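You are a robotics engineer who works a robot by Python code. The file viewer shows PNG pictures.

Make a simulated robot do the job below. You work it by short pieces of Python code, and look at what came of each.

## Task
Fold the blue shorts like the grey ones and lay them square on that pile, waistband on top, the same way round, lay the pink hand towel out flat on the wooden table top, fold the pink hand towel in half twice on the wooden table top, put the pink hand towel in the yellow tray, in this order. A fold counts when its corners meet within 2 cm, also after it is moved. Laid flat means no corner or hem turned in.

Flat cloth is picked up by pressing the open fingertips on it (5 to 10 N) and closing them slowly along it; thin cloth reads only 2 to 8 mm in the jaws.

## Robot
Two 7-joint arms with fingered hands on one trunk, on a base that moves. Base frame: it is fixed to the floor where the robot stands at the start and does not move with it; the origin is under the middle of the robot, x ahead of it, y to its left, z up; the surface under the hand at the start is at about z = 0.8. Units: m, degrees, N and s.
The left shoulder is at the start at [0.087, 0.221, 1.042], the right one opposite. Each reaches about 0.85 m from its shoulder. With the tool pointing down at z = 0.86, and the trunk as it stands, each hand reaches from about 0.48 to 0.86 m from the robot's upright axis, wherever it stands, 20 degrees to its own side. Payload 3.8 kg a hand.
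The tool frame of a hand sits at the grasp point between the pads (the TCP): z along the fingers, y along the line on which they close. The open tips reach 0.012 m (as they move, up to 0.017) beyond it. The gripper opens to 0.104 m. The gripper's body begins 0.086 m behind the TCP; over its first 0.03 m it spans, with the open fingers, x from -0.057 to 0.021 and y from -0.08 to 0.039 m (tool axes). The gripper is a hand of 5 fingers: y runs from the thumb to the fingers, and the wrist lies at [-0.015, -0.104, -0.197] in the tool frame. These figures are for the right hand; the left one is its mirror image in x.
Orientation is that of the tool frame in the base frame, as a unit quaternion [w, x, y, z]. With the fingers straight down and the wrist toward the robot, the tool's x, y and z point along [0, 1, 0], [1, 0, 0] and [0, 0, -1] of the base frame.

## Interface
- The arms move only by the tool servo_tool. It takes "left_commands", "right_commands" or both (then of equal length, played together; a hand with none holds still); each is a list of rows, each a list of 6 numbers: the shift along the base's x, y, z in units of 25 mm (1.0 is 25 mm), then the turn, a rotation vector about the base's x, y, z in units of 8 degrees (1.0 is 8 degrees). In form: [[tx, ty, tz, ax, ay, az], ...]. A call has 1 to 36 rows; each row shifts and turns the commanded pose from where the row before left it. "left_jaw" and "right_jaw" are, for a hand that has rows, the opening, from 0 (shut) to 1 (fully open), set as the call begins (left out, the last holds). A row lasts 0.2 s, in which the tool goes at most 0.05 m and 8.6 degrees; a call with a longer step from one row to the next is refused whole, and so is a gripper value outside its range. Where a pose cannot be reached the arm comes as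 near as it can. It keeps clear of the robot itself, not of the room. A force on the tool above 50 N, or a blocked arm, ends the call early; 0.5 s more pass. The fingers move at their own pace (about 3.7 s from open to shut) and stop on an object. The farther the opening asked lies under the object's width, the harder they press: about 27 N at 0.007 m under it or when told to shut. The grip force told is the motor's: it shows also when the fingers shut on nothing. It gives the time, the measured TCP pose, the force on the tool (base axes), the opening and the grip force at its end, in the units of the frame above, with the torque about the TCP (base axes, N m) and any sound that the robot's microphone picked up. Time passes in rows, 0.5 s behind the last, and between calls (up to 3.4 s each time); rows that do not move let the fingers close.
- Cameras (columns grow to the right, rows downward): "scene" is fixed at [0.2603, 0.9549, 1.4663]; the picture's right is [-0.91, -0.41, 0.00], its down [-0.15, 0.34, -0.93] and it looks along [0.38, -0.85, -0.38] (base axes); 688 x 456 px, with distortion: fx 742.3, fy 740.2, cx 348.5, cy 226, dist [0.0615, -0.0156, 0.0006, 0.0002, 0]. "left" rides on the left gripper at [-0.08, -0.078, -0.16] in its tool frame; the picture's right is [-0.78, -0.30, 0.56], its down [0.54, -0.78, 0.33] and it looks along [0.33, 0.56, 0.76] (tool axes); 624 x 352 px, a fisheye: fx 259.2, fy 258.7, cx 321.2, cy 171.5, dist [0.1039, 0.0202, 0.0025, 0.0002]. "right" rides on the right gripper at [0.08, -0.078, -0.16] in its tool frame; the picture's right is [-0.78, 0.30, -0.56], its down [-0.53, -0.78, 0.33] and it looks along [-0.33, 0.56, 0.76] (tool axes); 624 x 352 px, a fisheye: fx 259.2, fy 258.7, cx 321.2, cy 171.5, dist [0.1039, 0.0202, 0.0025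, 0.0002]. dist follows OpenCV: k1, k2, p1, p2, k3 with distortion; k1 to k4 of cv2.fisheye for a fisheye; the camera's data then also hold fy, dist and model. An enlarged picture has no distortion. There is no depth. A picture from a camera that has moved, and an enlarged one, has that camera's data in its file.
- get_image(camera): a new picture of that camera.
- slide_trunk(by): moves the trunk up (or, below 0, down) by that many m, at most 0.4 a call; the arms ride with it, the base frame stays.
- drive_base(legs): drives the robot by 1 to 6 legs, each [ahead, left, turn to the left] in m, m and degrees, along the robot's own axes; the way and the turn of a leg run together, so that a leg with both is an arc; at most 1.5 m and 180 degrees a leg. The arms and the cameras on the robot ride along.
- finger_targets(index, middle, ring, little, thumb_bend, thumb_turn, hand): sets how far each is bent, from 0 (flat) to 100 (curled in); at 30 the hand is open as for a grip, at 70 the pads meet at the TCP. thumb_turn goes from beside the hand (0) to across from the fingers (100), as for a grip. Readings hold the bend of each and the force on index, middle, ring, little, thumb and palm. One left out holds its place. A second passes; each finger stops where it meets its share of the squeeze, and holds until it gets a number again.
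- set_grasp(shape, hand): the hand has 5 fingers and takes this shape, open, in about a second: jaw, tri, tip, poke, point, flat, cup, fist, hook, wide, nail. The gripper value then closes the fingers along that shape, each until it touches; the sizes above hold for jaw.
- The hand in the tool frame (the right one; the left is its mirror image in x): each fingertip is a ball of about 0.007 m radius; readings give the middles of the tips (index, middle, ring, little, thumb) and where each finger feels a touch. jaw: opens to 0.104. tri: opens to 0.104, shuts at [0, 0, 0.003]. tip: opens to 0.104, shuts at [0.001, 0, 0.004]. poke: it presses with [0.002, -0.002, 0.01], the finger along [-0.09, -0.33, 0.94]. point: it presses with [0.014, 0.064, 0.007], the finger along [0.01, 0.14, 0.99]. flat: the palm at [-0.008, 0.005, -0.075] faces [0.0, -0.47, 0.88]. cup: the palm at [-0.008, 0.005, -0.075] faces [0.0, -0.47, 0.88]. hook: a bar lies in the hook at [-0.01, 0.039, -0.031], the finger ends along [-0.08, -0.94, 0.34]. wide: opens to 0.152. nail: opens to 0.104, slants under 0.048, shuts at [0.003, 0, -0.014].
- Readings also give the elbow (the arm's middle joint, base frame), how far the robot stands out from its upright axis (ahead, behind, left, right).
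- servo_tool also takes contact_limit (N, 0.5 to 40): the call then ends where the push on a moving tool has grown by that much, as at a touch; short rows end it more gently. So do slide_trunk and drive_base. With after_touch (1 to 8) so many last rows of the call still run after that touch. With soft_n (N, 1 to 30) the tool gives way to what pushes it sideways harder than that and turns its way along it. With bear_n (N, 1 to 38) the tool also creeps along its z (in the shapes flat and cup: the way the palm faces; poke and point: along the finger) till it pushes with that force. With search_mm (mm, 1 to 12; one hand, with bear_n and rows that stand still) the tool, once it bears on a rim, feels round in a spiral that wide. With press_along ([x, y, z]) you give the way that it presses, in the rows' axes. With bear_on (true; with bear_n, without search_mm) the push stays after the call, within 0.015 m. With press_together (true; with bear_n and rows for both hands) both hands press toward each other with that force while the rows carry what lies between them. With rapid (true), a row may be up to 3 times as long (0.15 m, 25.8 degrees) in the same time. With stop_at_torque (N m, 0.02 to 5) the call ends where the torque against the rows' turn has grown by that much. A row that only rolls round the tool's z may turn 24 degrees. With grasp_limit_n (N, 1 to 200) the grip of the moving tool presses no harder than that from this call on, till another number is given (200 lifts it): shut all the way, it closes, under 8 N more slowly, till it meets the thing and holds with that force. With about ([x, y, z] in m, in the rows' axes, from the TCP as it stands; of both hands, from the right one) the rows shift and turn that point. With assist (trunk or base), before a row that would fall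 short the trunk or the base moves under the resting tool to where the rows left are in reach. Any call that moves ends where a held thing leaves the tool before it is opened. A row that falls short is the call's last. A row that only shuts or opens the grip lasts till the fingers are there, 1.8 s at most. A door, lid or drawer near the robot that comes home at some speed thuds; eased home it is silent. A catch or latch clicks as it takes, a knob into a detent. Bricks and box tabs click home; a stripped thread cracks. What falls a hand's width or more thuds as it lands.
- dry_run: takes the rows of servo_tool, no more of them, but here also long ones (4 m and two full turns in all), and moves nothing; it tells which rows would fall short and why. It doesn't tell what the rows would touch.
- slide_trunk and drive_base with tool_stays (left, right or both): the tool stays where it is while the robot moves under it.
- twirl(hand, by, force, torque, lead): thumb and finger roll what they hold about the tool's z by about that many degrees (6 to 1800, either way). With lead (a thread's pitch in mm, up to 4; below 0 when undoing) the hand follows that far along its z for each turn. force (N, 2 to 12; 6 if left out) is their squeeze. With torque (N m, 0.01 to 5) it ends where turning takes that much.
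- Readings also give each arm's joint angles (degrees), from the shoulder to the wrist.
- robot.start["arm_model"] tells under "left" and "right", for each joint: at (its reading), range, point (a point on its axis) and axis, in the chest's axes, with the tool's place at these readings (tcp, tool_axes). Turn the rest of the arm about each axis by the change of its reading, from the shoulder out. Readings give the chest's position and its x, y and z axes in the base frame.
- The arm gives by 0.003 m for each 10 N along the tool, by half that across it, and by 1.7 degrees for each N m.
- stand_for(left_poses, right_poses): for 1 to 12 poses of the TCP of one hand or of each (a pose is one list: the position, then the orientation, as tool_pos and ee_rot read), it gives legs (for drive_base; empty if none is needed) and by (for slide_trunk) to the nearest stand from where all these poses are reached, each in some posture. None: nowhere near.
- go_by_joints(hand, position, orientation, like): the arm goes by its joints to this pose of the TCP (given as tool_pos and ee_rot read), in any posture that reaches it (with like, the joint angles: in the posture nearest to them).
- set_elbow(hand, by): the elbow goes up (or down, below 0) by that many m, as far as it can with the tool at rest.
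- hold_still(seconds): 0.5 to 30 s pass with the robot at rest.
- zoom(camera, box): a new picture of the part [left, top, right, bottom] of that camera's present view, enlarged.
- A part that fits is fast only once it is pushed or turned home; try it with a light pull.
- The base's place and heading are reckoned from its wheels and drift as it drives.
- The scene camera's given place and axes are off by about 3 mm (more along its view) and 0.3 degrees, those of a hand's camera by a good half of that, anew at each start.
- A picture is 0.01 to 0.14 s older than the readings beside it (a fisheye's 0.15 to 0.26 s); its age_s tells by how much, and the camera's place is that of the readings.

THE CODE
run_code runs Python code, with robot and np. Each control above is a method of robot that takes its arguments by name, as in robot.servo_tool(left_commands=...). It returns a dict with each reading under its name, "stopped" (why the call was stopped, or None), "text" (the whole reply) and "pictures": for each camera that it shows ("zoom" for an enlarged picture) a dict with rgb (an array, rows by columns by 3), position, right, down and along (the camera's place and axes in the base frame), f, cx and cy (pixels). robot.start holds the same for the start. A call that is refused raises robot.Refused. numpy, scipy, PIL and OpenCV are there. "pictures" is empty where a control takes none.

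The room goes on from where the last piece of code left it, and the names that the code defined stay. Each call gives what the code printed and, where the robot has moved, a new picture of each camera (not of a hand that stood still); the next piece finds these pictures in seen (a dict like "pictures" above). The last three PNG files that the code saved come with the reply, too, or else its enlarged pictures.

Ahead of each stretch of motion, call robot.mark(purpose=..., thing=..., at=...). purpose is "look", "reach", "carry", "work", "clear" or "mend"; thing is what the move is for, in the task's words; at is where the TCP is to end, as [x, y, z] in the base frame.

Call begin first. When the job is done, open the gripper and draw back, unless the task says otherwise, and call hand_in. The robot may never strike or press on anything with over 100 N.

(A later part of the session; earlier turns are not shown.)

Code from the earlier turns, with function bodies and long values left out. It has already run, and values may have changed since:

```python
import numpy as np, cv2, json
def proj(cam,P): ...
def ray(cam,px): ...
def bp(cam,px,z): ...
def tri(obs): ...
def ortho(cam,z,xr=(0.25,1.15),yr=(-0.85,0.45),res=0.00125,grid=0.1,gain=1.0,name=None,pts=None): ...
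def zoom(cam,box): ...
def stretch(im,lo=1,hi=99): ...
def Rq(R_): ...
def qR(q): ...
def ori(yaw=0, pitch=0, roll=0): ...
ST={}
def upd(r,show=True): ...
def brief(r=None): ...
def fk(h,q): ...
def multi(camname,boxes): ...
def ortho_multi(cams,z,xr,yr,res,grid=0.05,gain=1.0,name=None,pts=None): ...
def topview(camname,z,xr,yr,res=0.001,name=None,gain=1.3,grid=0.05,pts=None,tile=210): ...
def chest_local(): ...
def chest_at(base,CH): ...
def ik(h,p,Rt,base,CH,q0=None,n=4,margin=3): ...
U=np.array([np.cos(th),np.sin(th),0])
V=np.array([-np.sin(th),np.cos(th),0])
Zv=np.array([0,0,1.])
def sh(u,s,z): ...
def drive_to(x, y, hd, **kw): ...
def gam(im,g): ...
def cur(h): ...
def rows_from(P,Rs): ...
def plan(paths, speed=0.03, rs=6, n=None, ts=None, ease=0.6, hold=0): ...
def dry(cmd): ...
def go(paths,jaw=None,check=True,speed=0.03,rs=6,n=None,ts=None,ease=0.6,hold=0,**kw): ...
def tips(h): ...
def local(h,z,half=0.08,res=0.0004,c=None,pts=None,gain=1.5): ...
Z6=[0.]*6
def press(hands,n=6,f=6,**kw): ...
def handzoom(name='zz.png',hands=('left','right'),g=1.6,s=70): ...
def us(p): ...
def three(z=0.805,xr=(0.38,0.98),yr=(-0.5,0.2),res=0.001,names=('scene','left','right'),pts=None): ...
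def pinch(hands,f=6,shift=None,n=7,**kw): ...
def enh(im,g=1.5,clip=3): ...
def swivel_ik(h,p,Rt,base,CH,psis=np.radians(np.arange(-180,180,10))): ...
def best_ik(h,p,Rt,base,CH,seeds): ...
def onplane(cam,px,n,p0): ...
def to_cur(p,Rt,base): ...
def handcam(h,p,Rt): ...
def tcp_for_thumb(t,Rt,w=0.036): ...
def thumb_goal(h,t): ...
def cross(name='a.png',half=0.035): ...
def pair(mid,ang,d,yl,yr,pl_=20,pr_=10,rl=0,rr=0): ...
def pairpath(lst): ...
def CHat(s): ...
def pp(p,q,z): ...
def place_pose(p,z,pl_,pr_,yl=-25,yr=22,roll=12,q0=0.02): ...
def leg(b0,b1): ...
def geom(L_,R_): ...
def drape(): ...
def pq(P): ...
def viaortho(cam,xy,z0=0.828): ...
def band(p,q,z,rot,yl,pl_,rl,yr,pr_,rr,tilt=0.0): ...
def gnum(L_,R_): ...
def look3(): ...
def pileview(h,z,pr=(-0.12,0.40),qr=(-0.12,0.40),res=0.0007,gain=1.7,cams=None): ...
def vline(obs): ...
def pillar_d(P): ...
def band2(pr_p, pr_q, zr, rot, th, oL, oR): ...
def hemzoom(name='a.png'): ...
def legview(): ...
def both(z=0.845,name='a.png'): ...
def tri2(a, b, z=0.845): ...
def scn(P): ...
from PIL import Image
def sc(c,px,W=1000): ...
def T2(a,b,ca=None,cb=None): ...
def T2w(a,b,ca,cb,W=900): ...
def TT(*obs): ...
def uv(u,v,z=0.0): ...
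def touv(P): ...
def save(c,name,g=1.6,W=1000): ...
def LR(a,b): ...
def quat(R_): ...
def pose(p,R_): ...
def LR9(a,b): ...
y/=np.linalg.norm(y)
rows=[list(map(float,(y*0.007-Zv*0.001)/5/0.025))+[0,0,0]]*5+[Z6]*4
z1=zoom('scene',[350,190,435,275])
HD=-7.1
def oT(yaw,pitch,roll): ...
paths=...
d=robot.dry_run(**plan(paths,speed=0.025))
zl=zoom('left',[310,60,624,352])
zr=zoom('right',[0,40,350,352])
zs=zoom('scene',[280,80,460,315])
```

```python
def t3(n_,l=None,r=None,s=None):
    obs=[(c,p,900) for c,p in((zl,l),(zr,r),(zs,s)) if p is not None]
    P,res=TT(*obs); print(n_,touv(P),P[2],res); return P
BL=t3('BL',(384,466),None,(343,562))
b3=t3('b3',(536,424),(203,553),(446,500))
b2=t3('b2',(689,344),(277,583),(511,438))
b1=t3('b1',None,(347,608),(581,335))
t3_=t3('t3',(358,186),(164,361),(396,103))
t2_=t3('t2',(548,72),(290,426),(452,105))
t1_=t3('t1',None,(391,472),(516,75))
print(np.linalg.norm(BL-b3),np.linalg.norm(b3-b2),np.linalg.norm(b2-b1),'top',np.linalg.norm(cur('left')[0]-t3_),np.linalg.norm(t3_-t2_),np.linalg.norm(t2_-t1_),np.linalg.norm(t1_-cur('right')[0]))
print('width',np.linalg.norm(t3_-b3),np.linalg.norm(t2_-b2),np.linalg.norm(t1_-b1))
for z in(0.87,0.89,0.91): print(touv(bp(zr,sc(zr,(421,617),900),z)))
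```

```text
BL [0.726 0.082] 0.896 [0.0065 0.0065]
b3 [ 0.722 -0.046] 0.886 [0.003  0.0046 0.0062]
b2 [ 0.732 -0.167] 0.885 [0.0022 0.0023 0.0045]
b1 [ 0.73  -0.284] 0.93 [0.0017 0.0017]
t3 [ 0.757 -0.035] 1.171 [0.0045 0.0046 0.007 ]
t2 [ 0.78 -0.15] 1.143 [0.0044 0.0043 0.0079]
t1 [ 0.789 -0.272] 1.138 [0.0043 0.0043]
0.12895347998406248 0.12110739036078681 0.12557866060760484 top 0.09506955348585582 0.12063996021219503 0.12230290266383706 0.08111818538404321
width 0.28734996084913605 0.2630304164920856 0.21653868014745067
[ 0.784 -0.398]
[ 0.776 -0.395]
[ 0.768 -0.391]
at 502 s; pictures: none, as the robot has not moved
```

```python
b=uv(0.07,-0.12)
robot.mark(purpose='carry',thing='pink hand towel',at=list(map(float,uv(0.55,0.095,1.125))))
drive_to(b[0],b[1],HD)
print(touv(cur('left')[0]),touv(cur('right')[0]))
VL,VR=0.093,-0.333
def both_at(u,z,pl,yl=0,yr=0,rl=0,rr=15,dv=0): return (uv(u,VL+dv,z),oT(yl,pl,rl)),(uv(u,VR-dv,z),oT(yr,pl,rr))
seq=[both_at(0.60,1.16,32),both_at(0.555,1.125,36),both_at(0.585,1.085,32),both_at(0.66,1.01,22),both_at(0.76,0.915,12),both_at(0.84,0.84,6)]
d=robot.dry_run(**plan(pairpath(seq),speed=0.025)); print(d['text'][:600])
```

```text
extra {'stops so far': 2}
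left [0.6738 0.0463 1.1789] F [-0.3, -0.2, 0.0] w 0.0 g 27.2 q [108.0, 62.8, -59.4, 106.6, 65.0, -74.2, 37.5] ff [0.0, 0.0, 0.1, 0.0, 0.1, 0.0]
right [ 0.6267 -0.3447  1.1796] F [0.1, 0.2, -0.1] w 0.0 g 27.2 q [74.5, 15.8, -7.8, 106.3, 36.3, -98.1, 25.9] ff [0.0, 0.0, 0.0, 0.1, 0.0, 0.0]
base [0.0508, -0.1319, -7.2] t 503.6
[0.663 0.129] [ 0.664 -0.265]
every row is in reach
left fingertips at the last pose, as now bent (base frame): [[0.849, -0.019, 0.836], [0.84, -0.001, 0.839], [0.846, 0.015, 0.84], [0.85, 0.031, 0.853], [0.839, -0.011, 0.837]]
right fingertips at the last pose, as now bent (base frame): [[0.792, -0.428, 0.839], [0.791, -0.443, 0.834], [0.789, -0.461, 0.832], [0.787, -0.479, 0.841], [0.777, -0.432, 0.837]]
at 504 s; pictures: scene, right, left
```

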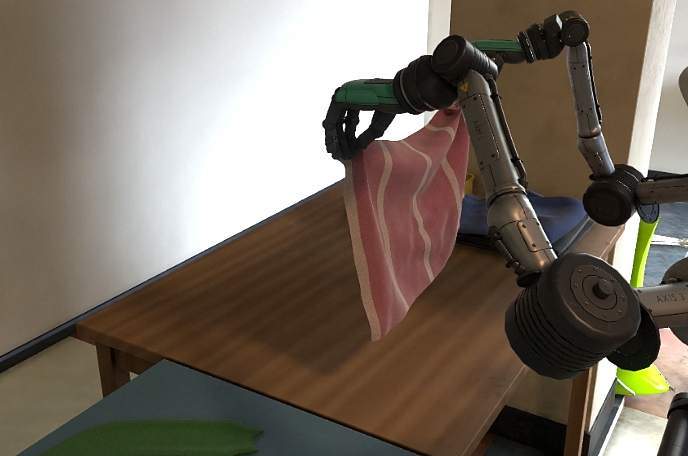

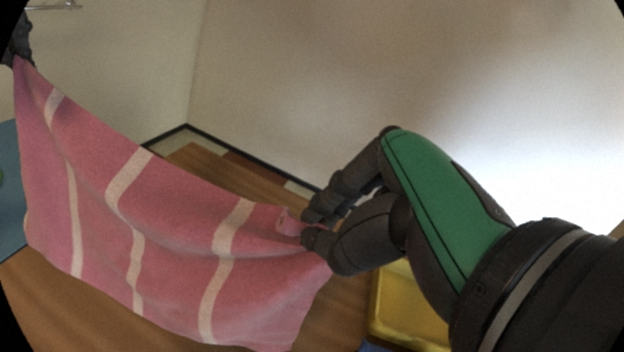

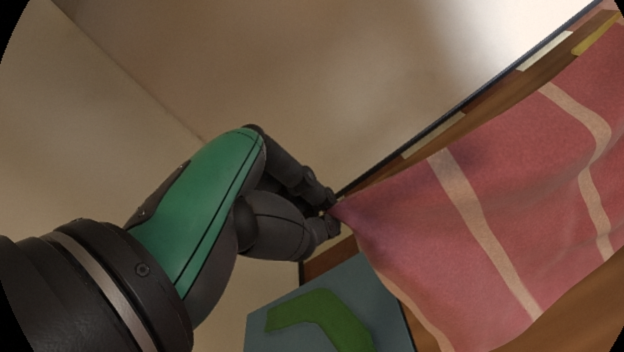

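```python
go(pairpath(seq[:2]),speed=0.015,hold=2)
zs=zoom('scene',[330,120,520,380]); save(zs,'c.png',1.5,900)
```

```text
extra {'left_mean force': [0.2, -0.88, -0.22], 'right_mean force': [-0.47, 1.21, -0.29], "left joints allow a turn about the tool's z of": [230.0, -100.0], "right joints allow a turn about the tool's z of": [30.0, -220.0], 'stops so far': 2}
left [0.561  0.0237 1.1252] F [0.5, -0.8, -0.2] w 0.0 g 27.0 q [100.7, 80.0, -57.6, 142.8, 50.4, -75.2, 64.9] ff [0.1, 0.1, 0.1, 0.0, 0.1, 0.1]
right [ 0.5089 -0.399   1.1252] F [-0.4, 1.3, -0.2] w 0.0 g 27.1 q [47.9, 24.0, 7.6, 141.4, 35.9, -99.3, 25.7] ff [0.0, 0.0, 0.0, 0.0, 0.1, 0.0]
base [0.0508, -0.1319, -7.2] t 510.2
left err [-0.0012  0.      0.0002] elbow [0.2551, 0.3519, 1.109]
right err [-0.0007  0.      0.0002] elbow [0.254, -0.5029, 0.898]
at 510 s; pictures: scene, right, left, c.png
```

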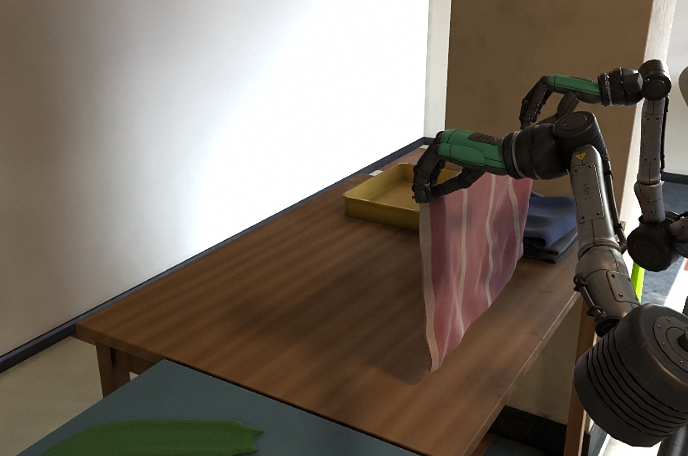

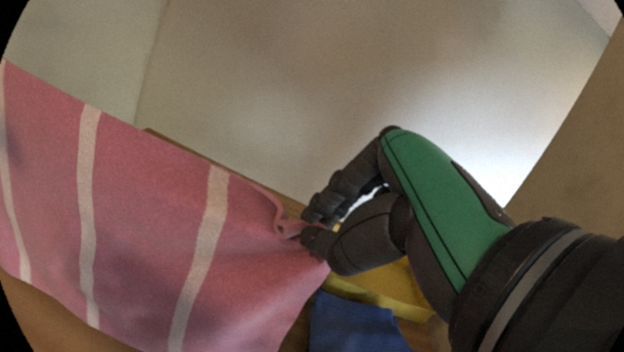

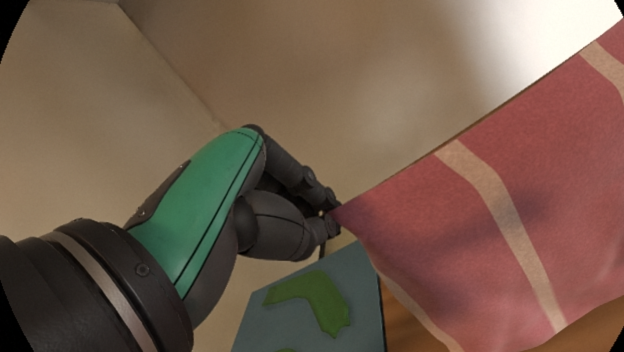

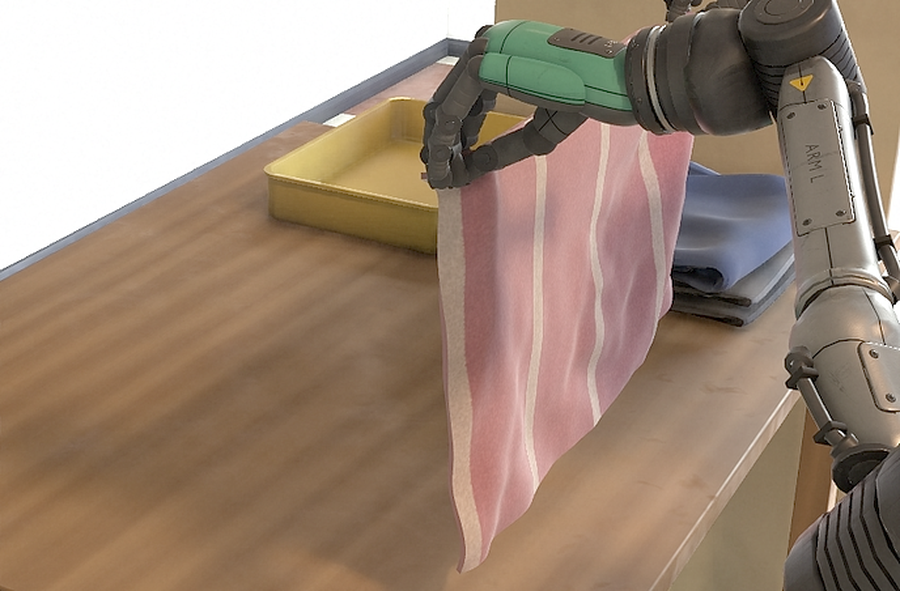

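```python
upd(robot.set_elbow(hand='right',by=0.11)); print(ST['right_elbow'])
VL,VR=0.092,-0.331
seq2=[both_at(0.59,1.092,32),both_at(0.635,1.055,27),both_at(0.69,1.005,21)]
d=robot.dry_run(**plan(pairpath(seq2+[both_at(0.78,0.915,12),both_at(0.855,0.835,6)]),speed=0.025)); print(d['text'][:200])
robot.mark(purpose='carry',thing='pink hand towel',at=list(map(float,uv(0.855,VL,0.82))))
if 'every row is in reach' in d['text']:
    go(pairpath(seq2),speed=0.018)
    zs=zoom('scene',[300,120,560,400]); save(zs,'c.png',1.5,900)
```

```text
extra {'stops so far': 2}
left [0.5613 0.0236 1.1254] F [0.3, -1.2, 0.0] w 0.0 g 27.5 q [100.6, 79.9, -57.7, 142.7, 50.2, -75.1, 64.9] ff [0.1, 0.1, 0.0, 0.0, 0.1, 0.1]
right [ 0.5088 -0.3986  1.1252] F [-0.6, 1.2, -0.3] w 0.0 g 26.8 q [42.6, 66.5, 2.0, 141.6, 53.5, -71.2, 53.1] ff [0.0, 0.1, 0.0, 0.1, 0.0, 0.0]
base [0.0508, -0.1319, -7.2] t 514.6
[0.14, -0.6352, 1.0109]
every row is in reach
left fingertips at the last pose, as now bent (base frame): [[0.865, -0.021, 0.831], [0.856, -0.003, 0.834], [0.862, 0.013, 0.835], [0.866, 0.029, 0.847], [0.855, -0.013, 0.832]]
extra {"left joints allow a turn about the tool's z of": [200.0, -130.0], "right joints allow a turn about the tool's z of": [140.0, -190.0], 'stops so far': 2}
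left [0.6963 0.0064 1.0053] F [-0.4, -0.8, 0.6] w 0.0 g 27.3 q [92.9, 61.1, -70.2, 113.2, 44.3, -66.6, 56.2] ff [0.0, 0.0, 0.0, 0.1, 0.0, 0.1]
right [ 0.6442 -0.4141  1.0049] F [-0.4, 0.6, 0.0] w 0.0 g 27.4 q [56.7, 49.2, -25.9, 111.5, 46.0, -67.9, 40.1] ff [0.0, 0.0, 0.0, 0.0, 0.1, 0.1]
base [0.0508, -0.1319, -7.2] t 517.8
left err [0.0002 0.0004 0.0003] elbow [0.3389, 0.3, 1.079]
right err [ 0.0004 -0.0004 -0.0001] elbow [0.2229, -0.59, 0.9709]
at 518 s; pictures: scene, right, left, c.png
```

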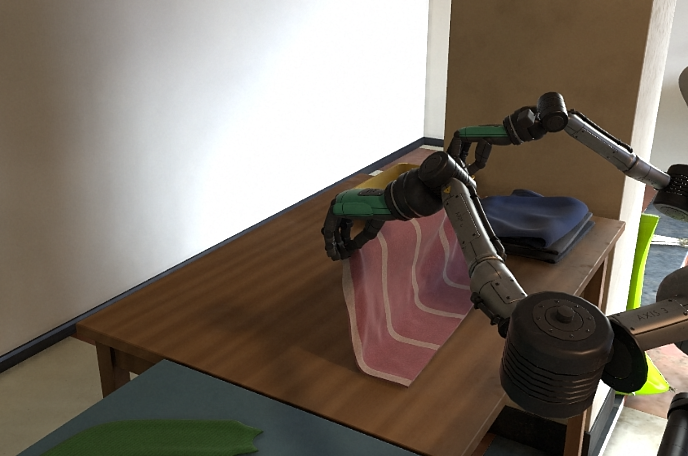

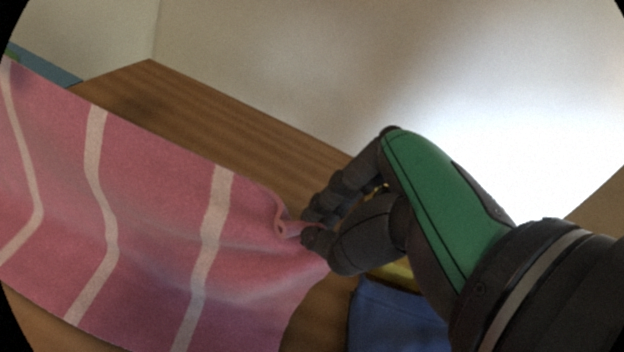

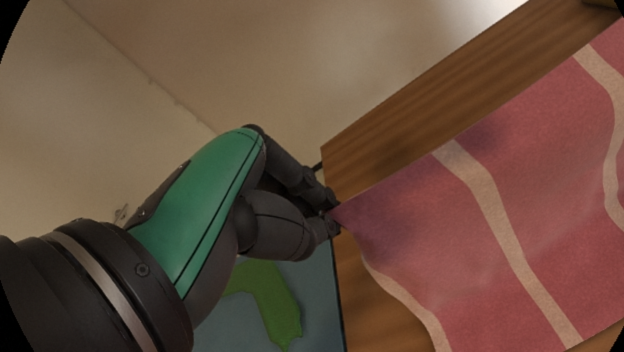

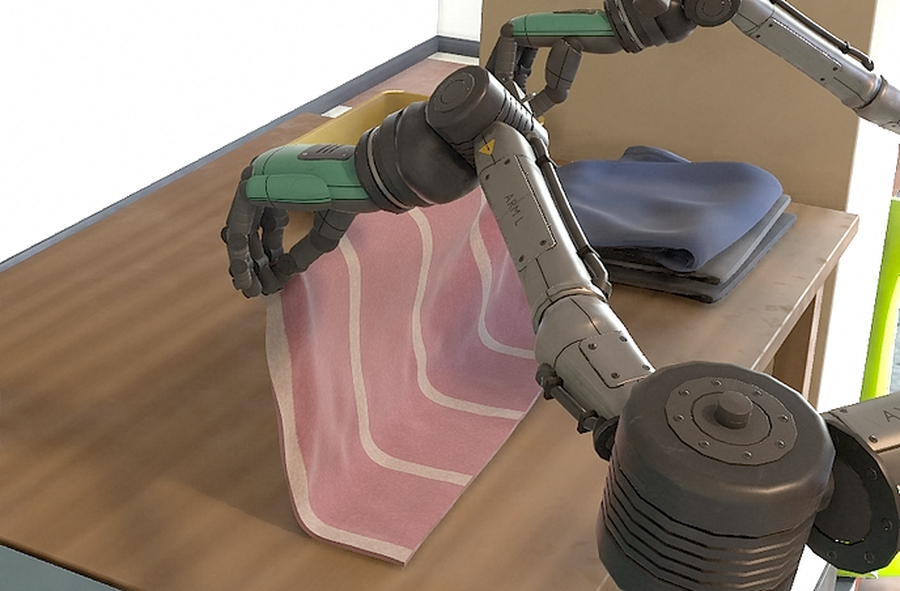

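```python
print('near-left corner',touv(bp(zs,sc(zs,(405,565),900),0.802)))
def both2(u,z,pl,yl=0,yr=0,rl=0,rr=10,du=-0.01): return (uv(u,VL,z),oT(yl,pl,rl)),(uv(u+du,VR,z),oT(yr,pl,rr))
seq3=[both2(0.78,0.91,12,du=-0.005),both2(0.84,0.845,6,rr=6),both2(0.865,0.824,4,rr=3)]
d=robot.dry_run(**plan(pairpath(seq3),speed=0.02)); print(d['text'][:200])
if 'every row is in reach' in d['text']:
    go(pairpath(seq3),speed=0.02)
    zs=zoom('scene',[200,180,520,400]); save(zs,'c.png',1.5,1100)
    zl=zoom('left',[260,150,420,300]); save(zl,'a.png',W=800)
    zr=zoom('right',[220,150,400,310]); save(zr,'b.png',W=800)
```

```text
near-left corner [0.56  0.101]
every row is in reach
left fingertips at the last pose, as now bent (base frame): [[0.874, -0.023, 0.819], [0.866, -0.005, 0.823], [0.872, 0.011, 0.824], [0.876, 0.027, 0.836], [0.865, -0.015, 0.821]]
extra {"left joints allow a turn about the tool's z of": [0.0, -20.0], "right joints allow a turn about the tool's z of": [30.0, -20.0], 'stops so far': 2}
left [ 0.8694 -0.0159  0.8241] F [-0.5, -0.2, 0.1] w 0.0 g 27.3 q [89.9, 13.9, -72.1, 25.7, 61.9, -45.8, 14.9] ff [0.0, 0.0, 0.1, 0.0, 0.0, 0.1]
right [ 0.8074 -0.4337  0.8251] F [-0.5, 0.7, 0.6] w 0.0 g 26.6 q [80.5, 13.9, -42.6, 35.0, 39.0, -53.3, 12.7] ff [0.1, 0.1, 0.1, 0.0, 0.0, 0.0]
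base [0.0508, -0.1319, -7.2] t 522.1
left err [-0.0003 -0.0003  0.0001] elbow [0.4338, 0.087, 1.0451]
right err [-0.0001  0.0004  0.0011] elbow [0.3581, -0.443, 1.0109]
at 522 s; pictures: scene, right, left, c.png, a.png, b.png
```

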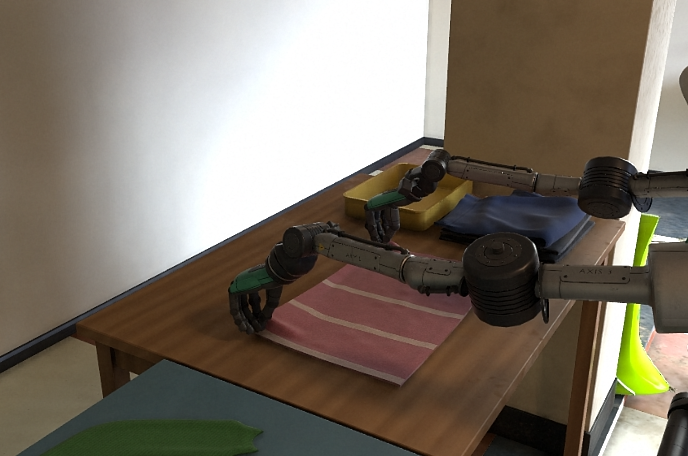

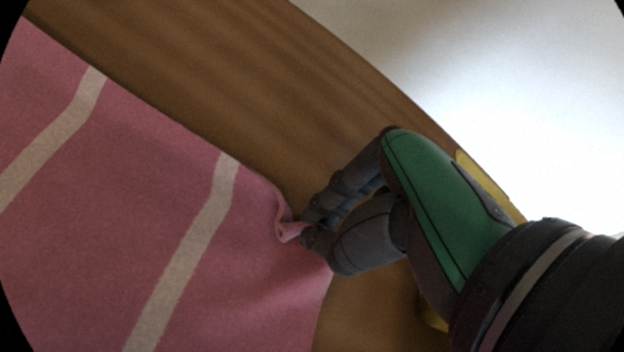

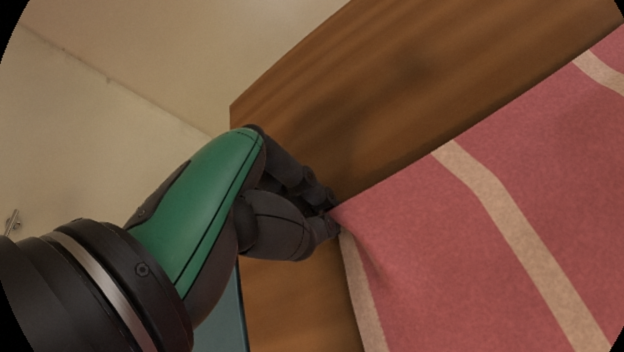

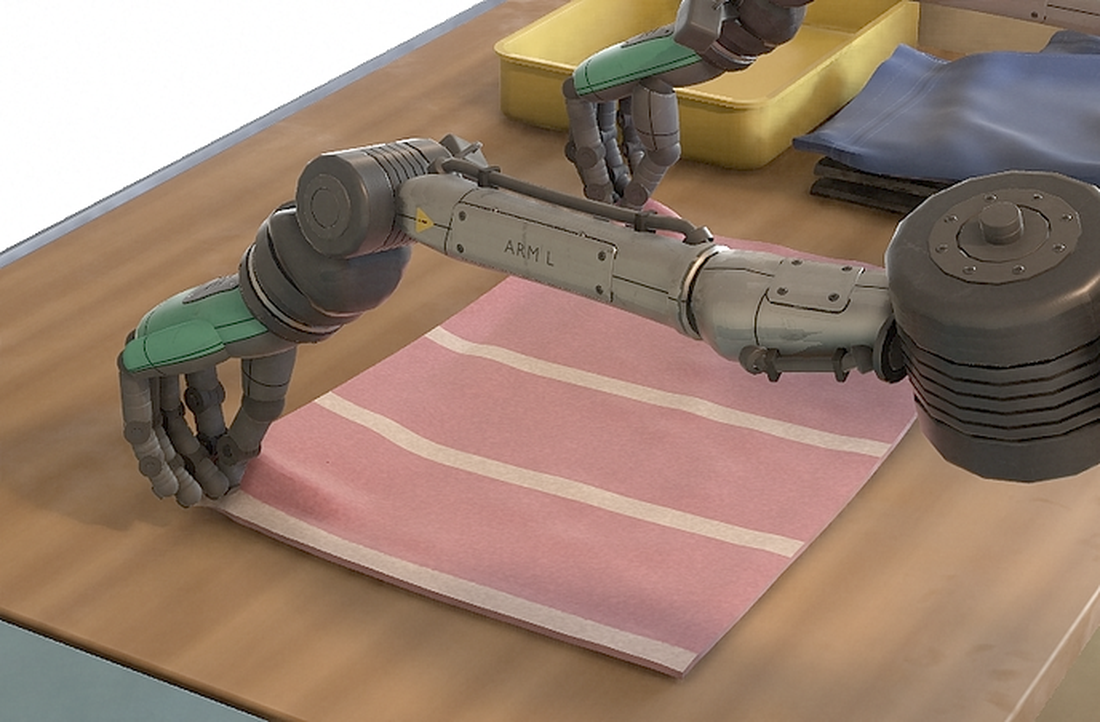

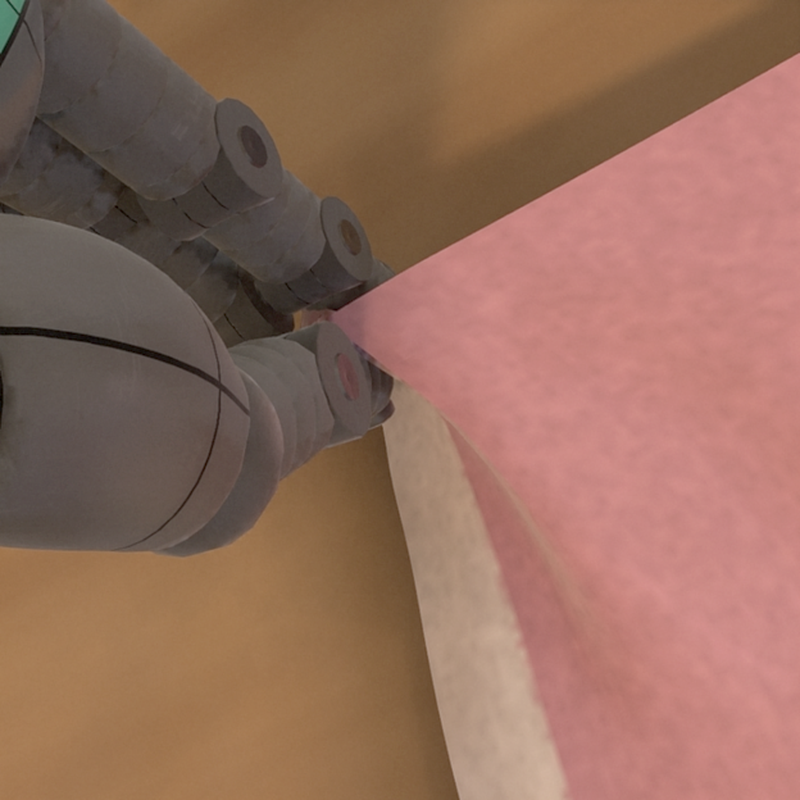

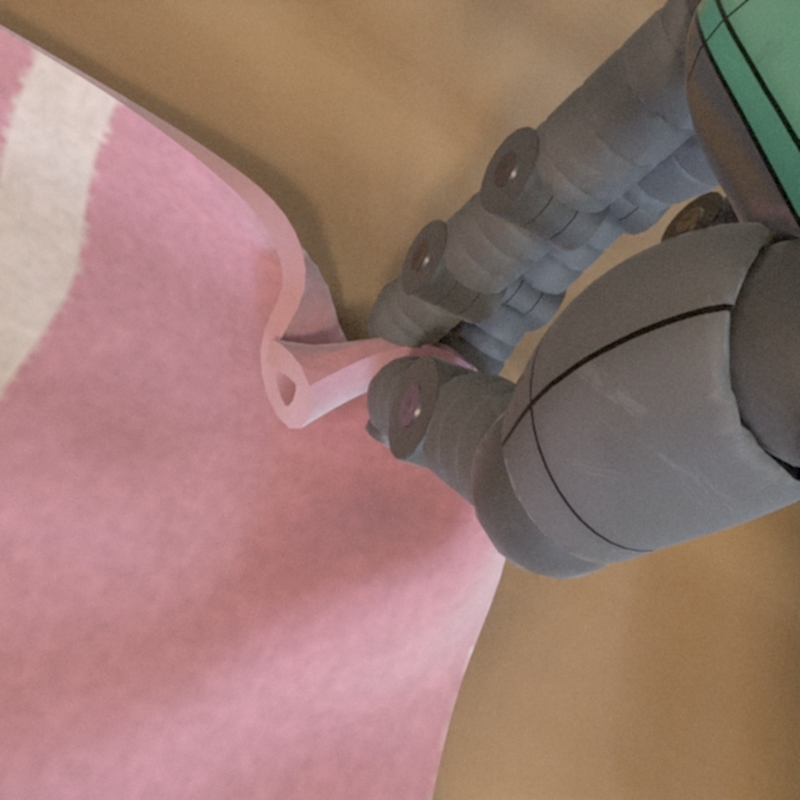

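```python
s4=[((uv(0.862,VL,0.818),oT(0,4,0)),(uv(0.853,VR-0.004,0.818),oT(-25,3,3)))]
d=robot.dry_run(**plan(pairpath(s4),speed=0.02)); print(d['text'][:200])
if 'every row is in reach' in d['text']:
    go(pairpath(s4),speed=0.02)
    robot.mark(purpose='clear',thing='pink hand towel',at=list(map(float,uv(0.80,VL,0.92))))
    go(pairpath([((uv(0.86,VL,0.821),oT(0,4,0)),(uv(0.855,VR-0.012,0.821),oT(-25,3,3)))]),n=4,hold=1,jaw=dict(left=0.25,right=0.25))
    s5=[((uv(0.855,VL+0.003,0.86),oT(0,8,0)),(uv(0.855,VR-0.02,0.86),oT(-20,8,3))),((uv(0.79,VL,0.93),oT(0,8,0)),(uv(0.79,VR-0.01,0.93),oT(-5,8,3)))]
    d=robot.dry_run(**plan(pairpath(s5),speed=0.025)); print(d['text'][:200])
    if 'every row is in reach' in d['text']: go(pairpath(s5),speed=0.025)
    zs=zoom('scene',[200,180,520,400]); save(zs,'c.png',1.5,1100)
```

```text
every row is in reach
left fingertips at the last pose, as now bent (base frame): [[0.872, -0.023, 0.813], [0.863, -0.005, 0.816], [0.869, 0.012, 0.818], [0.873, 0.027, 0.83], [0.863, -0.015, 0.814]]

extra {"left joints allow a turn about the tool's z of": [10.0, -20.0], "right joints allow a turn about the tool's z of": [10.0, -40.0], 'stops so far': 2}
left [ 0.8664 -0.0156  0.8174] F [-0.4, 0.1, 0.6] w 0.0 g 27.2 q [89.4, 13.7, -72.0, 25.4, 61.8, -45.9, 14.8] ff [0.0, 0.0, 0.1, 0.1, 0.0, 0.0]
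right [ 0.8049 -0.4382  0.8186] F [-1.0, 1.3, 3.2] w 0.0 g 27.1 q [82.0, 9.2, -46.9, 32.1, 20.9, -60.5, 46.7] ff [0.1, 0.0, 0.1, 0.1, 0.0, 0.1]
base [0.0508, -0.1319, -7.2] t 524.1
left err [-0.0004 -0.0004 -0.0006] elbow [0.4331, 0.0859, 1.042]
right err [-0.0002 -0.0003  0.0006] elbow [0.366, -0.4189, 1.016]
extra {"left joints allow a turn about the tool's z of": [10.0, -30.0], "right joints allow a turn about the tool's z of": [10.0, -40.0], 'stops so far': 2}
left [ 0.8649 -0.0144  0.8209] F [-0.2, 0.3, 0.4] w 0.0234 g 6.9 q [89.1, 16.2, -72.4, 29.9, 60.6, -46.7, 17.3] ff [0.0, 0.0, 0.1, 0.1, 0.1, 0.0]
right [ 0.8064 -0.446   0.8194] F [-0.4, 0.0, 0.0] w 0.0252 g 0.0 q [82.6, 9.3, -46.6, 30.7, 21.3, -59.7, 45.4] ff [0.0, 0.0, 0.0, 0.0, 0.1, 0.0]
base [0.0508, -0.1319, -7.2] t 525.6
left err [ 0.0001  0.0006 -0.0001] elbow [0.4319, 0.099, 1.041]
right err [ 0.0004  0.     -0.0016] elbow [0.366, -0.4191, 1.0191]
every row is in reach
left fingertips at the last pose, as now bent (base frame): [[0.811, -0.015, 0.931], [0.812, 0.002, 0.931], [0.816, 0.018, 0.933], [0.818, 0.034, 0.945], [0.793, -0.008, 0.932]]

STOPPED: stopped in row 8 (left hand): the held thing left the tool; the commanded pose is now the measured one
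extra {"left joints allow a turn about the tool's z of": [70.0, -80.0], "right joints allow a turn about the tool's z of": [80.0, -70.0], 'stops so far': 2, 'stopped in row 8 (left hand)': 'the held thing left the tool; the commanded pose is now the measured one'}
left [ 0.7999 -0.0067  0.9284] F [-0.4, -0.4, 0.2] w 0.0249 g 0.0 q [94.1, 40.3, -75.8, 75.2, 54.8, -59.9, 39.5] ff [0.0, 0.1, 0.0, 0.0, 0.0, 0.0]
right [ 0.7461 -0.4386  0.9272] F [-0.1, 0.1, 0.1] w 0.0252 g 0.0 q [75.3, 31.0, -43.3, 75.1, 35.3, -72.6, 33.6] ff [0.1, 0.0, 0.1, 0.0, 0.1, 0.0]
base [0.0508, -0.1319, -7.2] t 527.6
left err [ 0.0046 -0.0003 -0.0016] elbow [0.404, 0.2159, 1.069]
right err [ 0.0043 -0.0026 -0.0028] elbow [0.3141, -0.521, 0.9971]
at 528 s; pictures: scene, right, left, c.png
```

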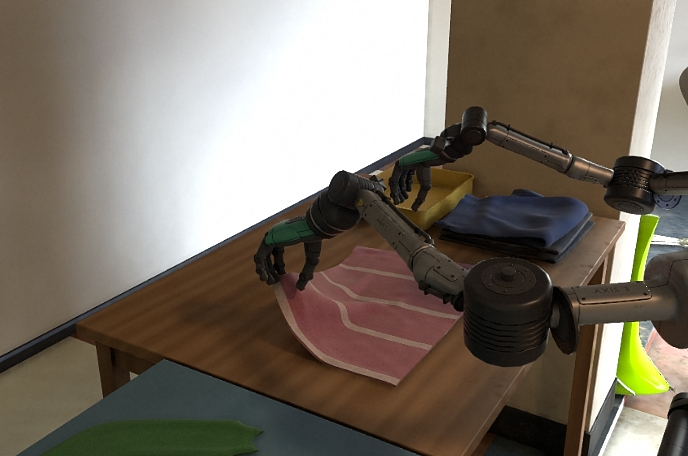

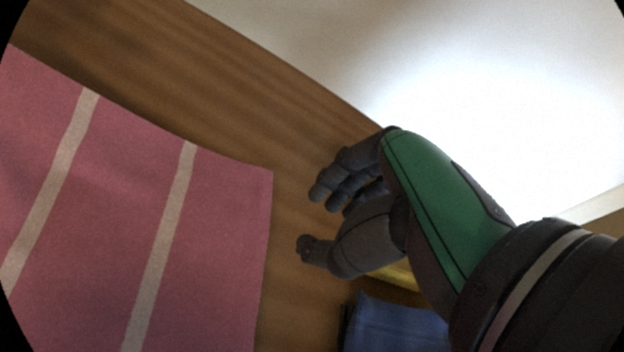

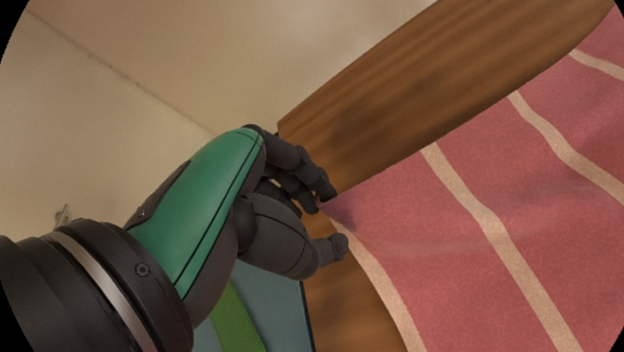

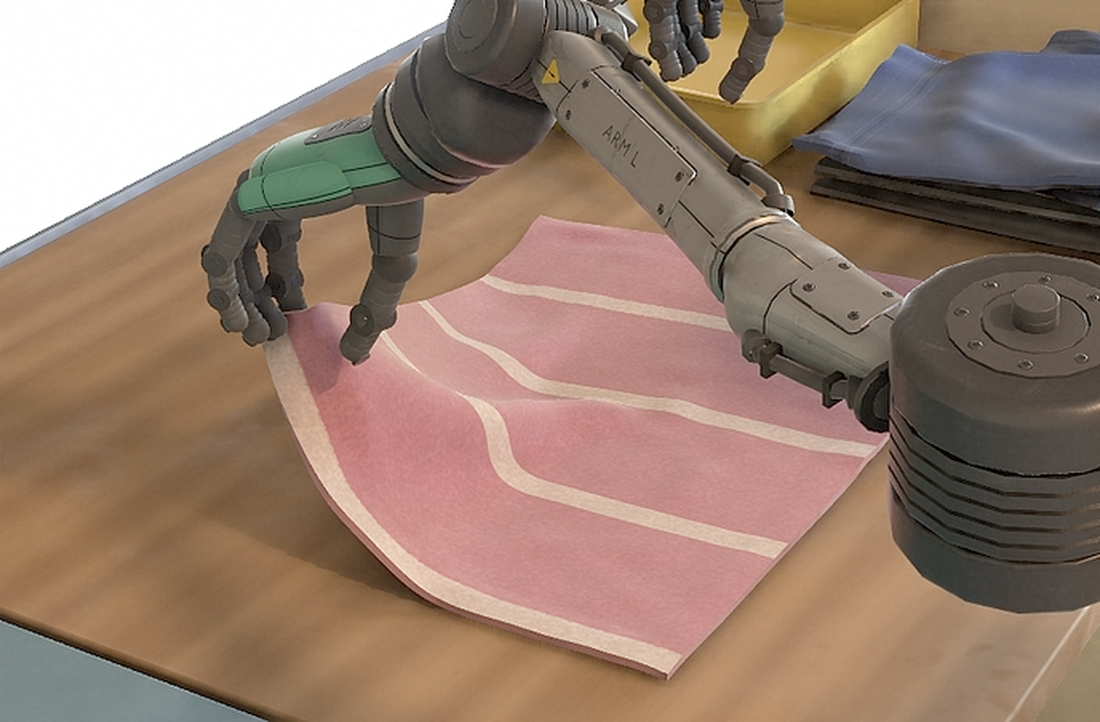

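```python
zl=zoom('left',[280,150,390,260]); save(zl,'a.png',1.9,W=900)
zs=zoom('scene',[250,240,330,320]); save(zs,'c.png',1.7,900)
print(ST['left_bend'],ST['left_fingertips'],ST['left_finger forces'],ST.get('left_touch'))
```

```text
[59.0, 59.0, 60.0, 60.0, 61.0, 100.0] [[-0.0059, 0.0213, 0.004], [0.011, 0.022, 0.004], [0.0271, 0.0209, 0.0001], [0.0422, 0.0228, -0.0116], [-0.0006, -0.0216, 0.0031]] [0.0, 0.1, 0.0, 0.0, 0.0, 0.0] [[-0.0143, 0.0149, -0.0355], None, None, None, None]
at 528 s; pictures: a.png, c.png
```

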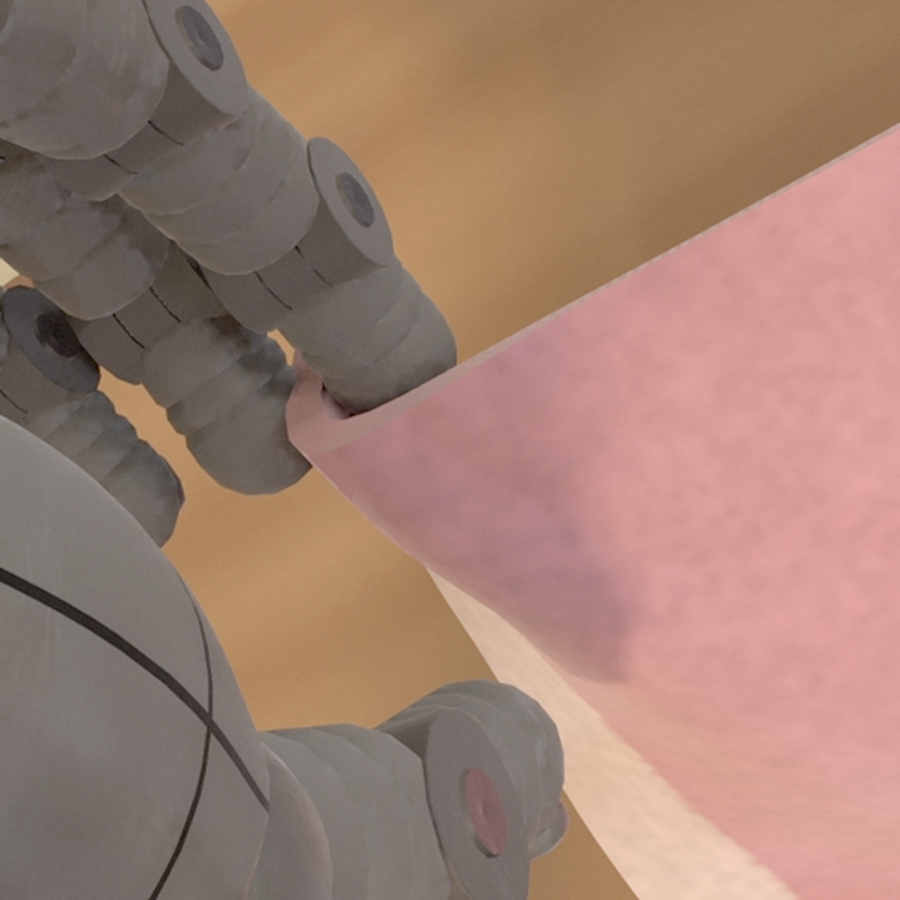

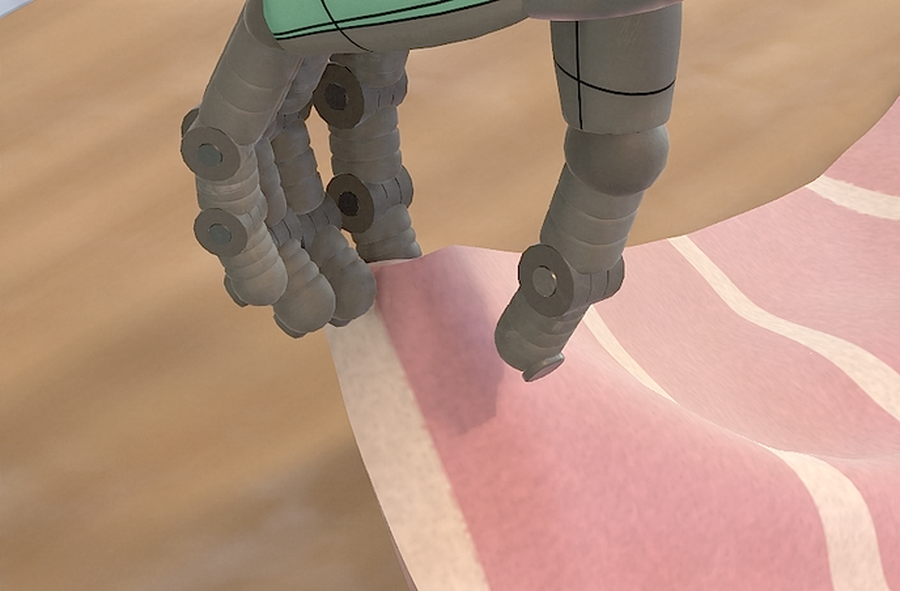

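```python
paths=dict(left=[(uv(0.835,VL+0.003,0.86),oT(0,6,0)),(uv(0.852,VL+0.003,0.824),oT(0,4,0))])
robot.mark(purpose='mend',thing='pink hand towel (far left corner)',at=list(map(float,paths['left'][-1][0])))
go(paths,speed=0.02)
upd(robot.finger_targets(hand='left',middle=36,ring=36,little=36))
print(ST['left_bend'],tips('left').round(3))
zl=zoom('left',[270,140,400,270]); save(zl,'a.png',1.9,W=900)
zs=zoom('scene',[210,280,310,360]); save(zs,'c.png',1.7,900)
```

```text
extra {"left joints allow a turn about the tool's z of": [20.0, -40.0], 'stops so far': 2}
left [ 0.8572 -0.0114  0.8236] F [-0.1, -0.1, 0.5] w 0.0246 g 0.0 q [88.7, 21.0, -74.5, 38.5, 59.9, -48.0, 21.9] ff [0.1, 0.1, 0.0, 0.0, 0.1, 0.1]
right [ 0.7464 -0.4385  0.9267] F [0.1, 0.0, 0.1] w 0.0252 g 0.0 q [75.3, 30.9, -43.3, 75.0, 35.4, -72.7, 33.6] ff [0.0, 0.0, 0.0, 0.0, 0.0, 0.1]
base [0.0508, -0.1319, -7.2] t 530.5
left err [-0.     -0.0004 -0.0004] elbow [0.4298, 0.1229, 1.0379]
extra {'left_mean force': [-0.08, -0.04, 0.61], 'right_mean force': [0.0, -0.01, 0.14], 'stops so far': 2}
left [ 0.8572 -0.0111  0.8236] F [0.0, -0.1, 0.7] w 0.0273 g 0.0 q [88.7, 21.0, -74.5, 38.6, 59.8, -48.0, 22.0] ff [0.1, 0.0, 0.0, 0.0, 0.1, 0.0]
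right [ 0.7464 -0.4387  0.9265] F [0.0, 0.0, 0.1] w 0.0252 g 0.1 q [75.3, 30.9, -43.3, 75.0, 35.4, -72.7, 33.6] ff [0.1, 0.0, 0.0, 0.0, 0.0, 0.0]
base [0.0508, -0.1319, -7.2] t 531.9
[60.0, 36.0, 36.0, 40.0, 61.0, 100.0] [[ 0.876 -0.019  0.822]
 [ 0.909 -0.006  0.823]
 [ 0.912  0.01   0.828]
 [ 0.908  0.024  0.841]
 [ 0.836 -0.009  0.819]]
at 532 s; pictures: scene, left, a.png, c.png
```

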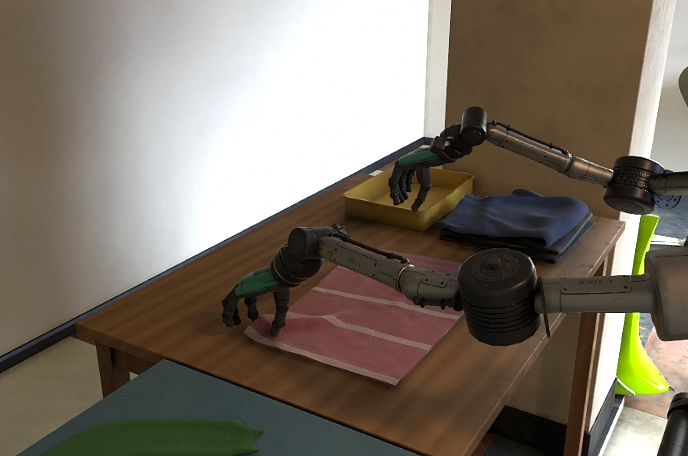

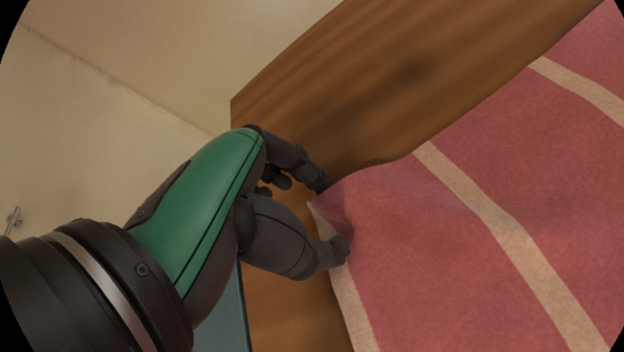

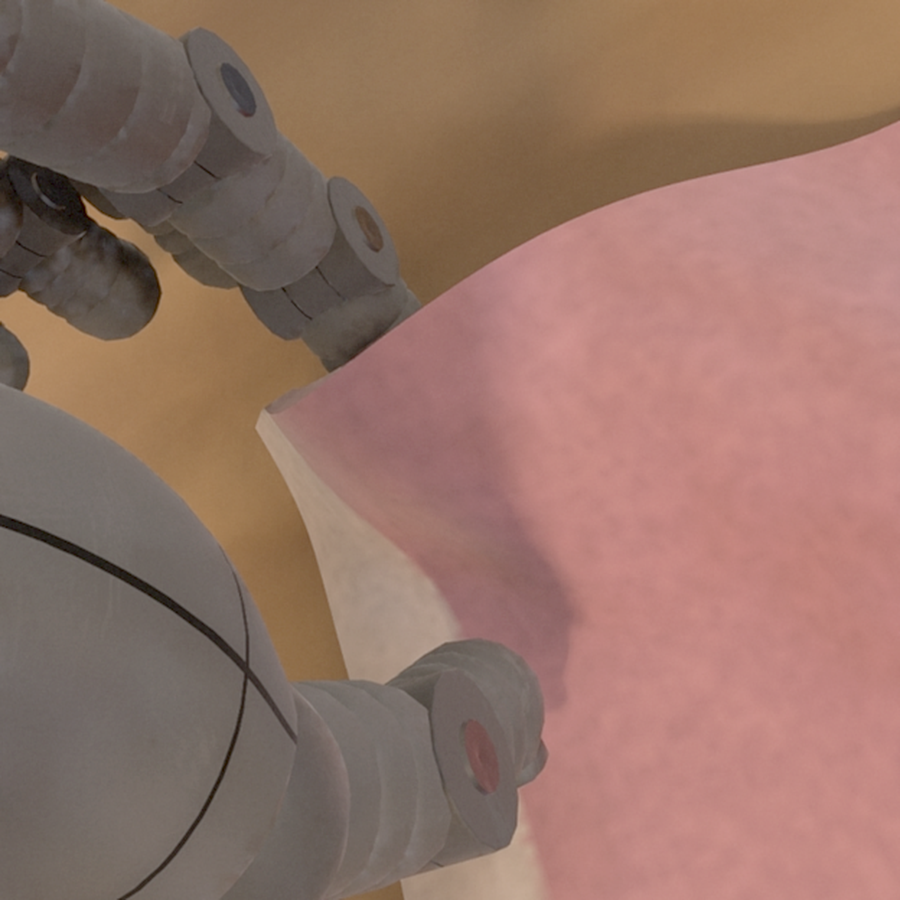

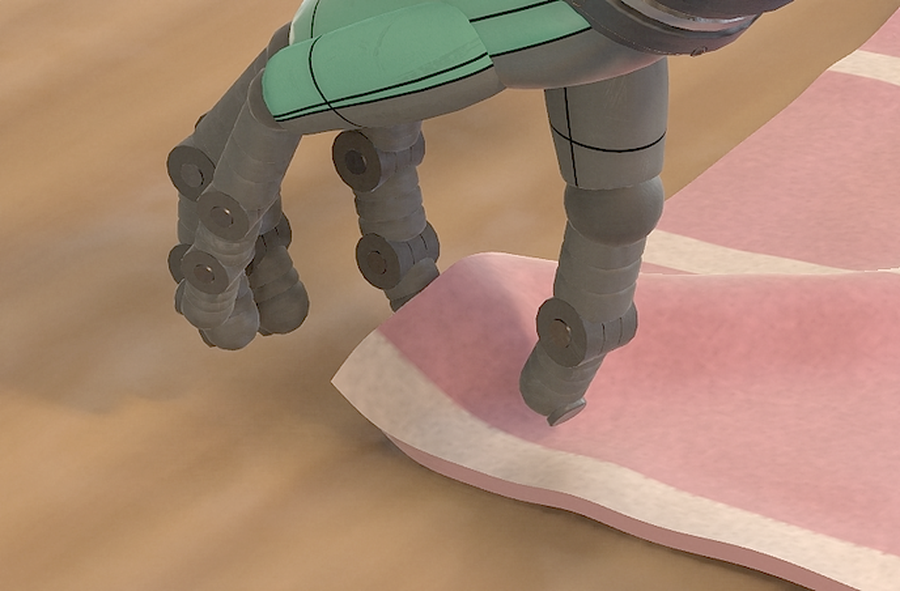

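```python
robot.mark(purpose='clear',thing='pink hand towel',at=list(map(float,uv(0.84,VL,0.88))))
upd(robot.finger_targets(hand='left',index=37))
go(dict(left=[(uv(0.85,VL+0.01,0.85),oT(0,5,0)),(uv(0.82,VL+0.005,0.90),oT(0,8,0))]),speed=0.025)
zs=zoom('scene',[200,200,520,400]); save(zs,'c.png',1.5,1200)
def tview(h,z,ur=(0.50,0.95),vr=(-0.42,0.19),res=0.0007,gain=1.6,cams=None):
    if cams is None:
        cams=topview(h,z,(0.42,1.0),(-0.55,0.14),0.002,None,1.6)
    us=np.arange(ur[1],ur[0],-res); vs=np.arange(vr[1],vr[0],-res)
    Pg=us[:,None,None]*U+vs[None,:,None]*V+Zv*z
    out=np.zeros(Pg.shape,np.uint8); best=np.zeros(Pg.shape[:2])
    for c in cams:
        px=proj(c,Pg.reshape(-1,3)).reshape(*Pg.shape[:2],2).astype(np.float32)
        H,W_=c['rgb'].shape[:2]
        ok=(px[...,0]>=0)&(px[...,0]<W_-1)&(px[...,1]>=0)&(px[...,1]<H-1)&(((Pg-c['position'])@c['along'])>0)&(c['f']>best)
        im=cv2.remap(c['rgb'],px[...,0],px[...,1],cv2.INTER_LINEAR)
        out[ok]=im[ok]; best[ok]=c['f']
    out=np.ascontiguousarray(gam(out,gain))
    for v in np.arange(-0.9,1.2,0.05):
        if ur[0]<v<ur[1]:
            y=int((ur[1]-v)/res); out[y,::4]=(255,255,0); cv2.putText(out,'%.2f'%v,(2,y-2),0,0.4,(0,0,255),1)
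        if vr[0]<v<vr[1]:
            x=int((vr[1]-v)/res); out[::4,x]=(255,255,0); cv2.putText(out,'%.2f'%v,(x+2,10),0,0.4,(0,0,255),1)
    return out
Image.fromarray(np.hstack([tview(h,0.805) for h in('left','right')])).save('a.png')
```

```text
extra {'left_mean force': [-0.08, -0.06, 0.61], 'right_mean force': [0.01, -0.01, 0.13], 'stops so far': 2}
left [ 0.8572 -0.0112  0.8236] F [0.0, -0.2, 0.5] w 0.0567 g 0.0 q [88.7, 21.0, -74.5, 38.6, 59.8, -48.0, 22.1] ff [0.0, 0.0, 0.0, 0.1, 0.0, 0.1]
right [ 0.7464 -0.4387  0.9265] F [0.0, 0.0, 0.1] w 0.0252 g 0.0 q [75.3, 30.9, -43.3, 75.0, 35.4, -72.7, 33.6] ff [0.0, 0.0, 0.0, 0.0, 0.0, 0.1]
base [0.0508, -0.1319, -7.2] t 533.0
extra {"left joints allow a turn about the tool's z of": [50.0, -70.0], 'stops so far': 2}
left [ 0.8253 -0.0046  0.9003] F [0.3, -0.2, 0.5] w 0.0567 g 0.0 q [92.8, 35.0, -76.2, 64.8, 55.3, -56.3, 35.3] ff [0.1, 0.0, 0.0, 0.0, 0.0, 0.1]
right [ 0.7462 -0.4386  0.9267] F [0.0, 0.0, 0.1] w 0.0252 g 0.0 q [75.3, 30.9, -43.3, 75.0, 35.4, -72.7, 33.5] ff [0.1, 0.0, 0.1, 0.0, 0.0, 0.0]
base [0.0508, -0.1319, -7.2] t 534.4
left err [-0.0004  0.0005  0.0003] elbow [0.4149, 0.191, 1.0609]
at 534 s; pictures: scene, left, c.png, a.png
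```

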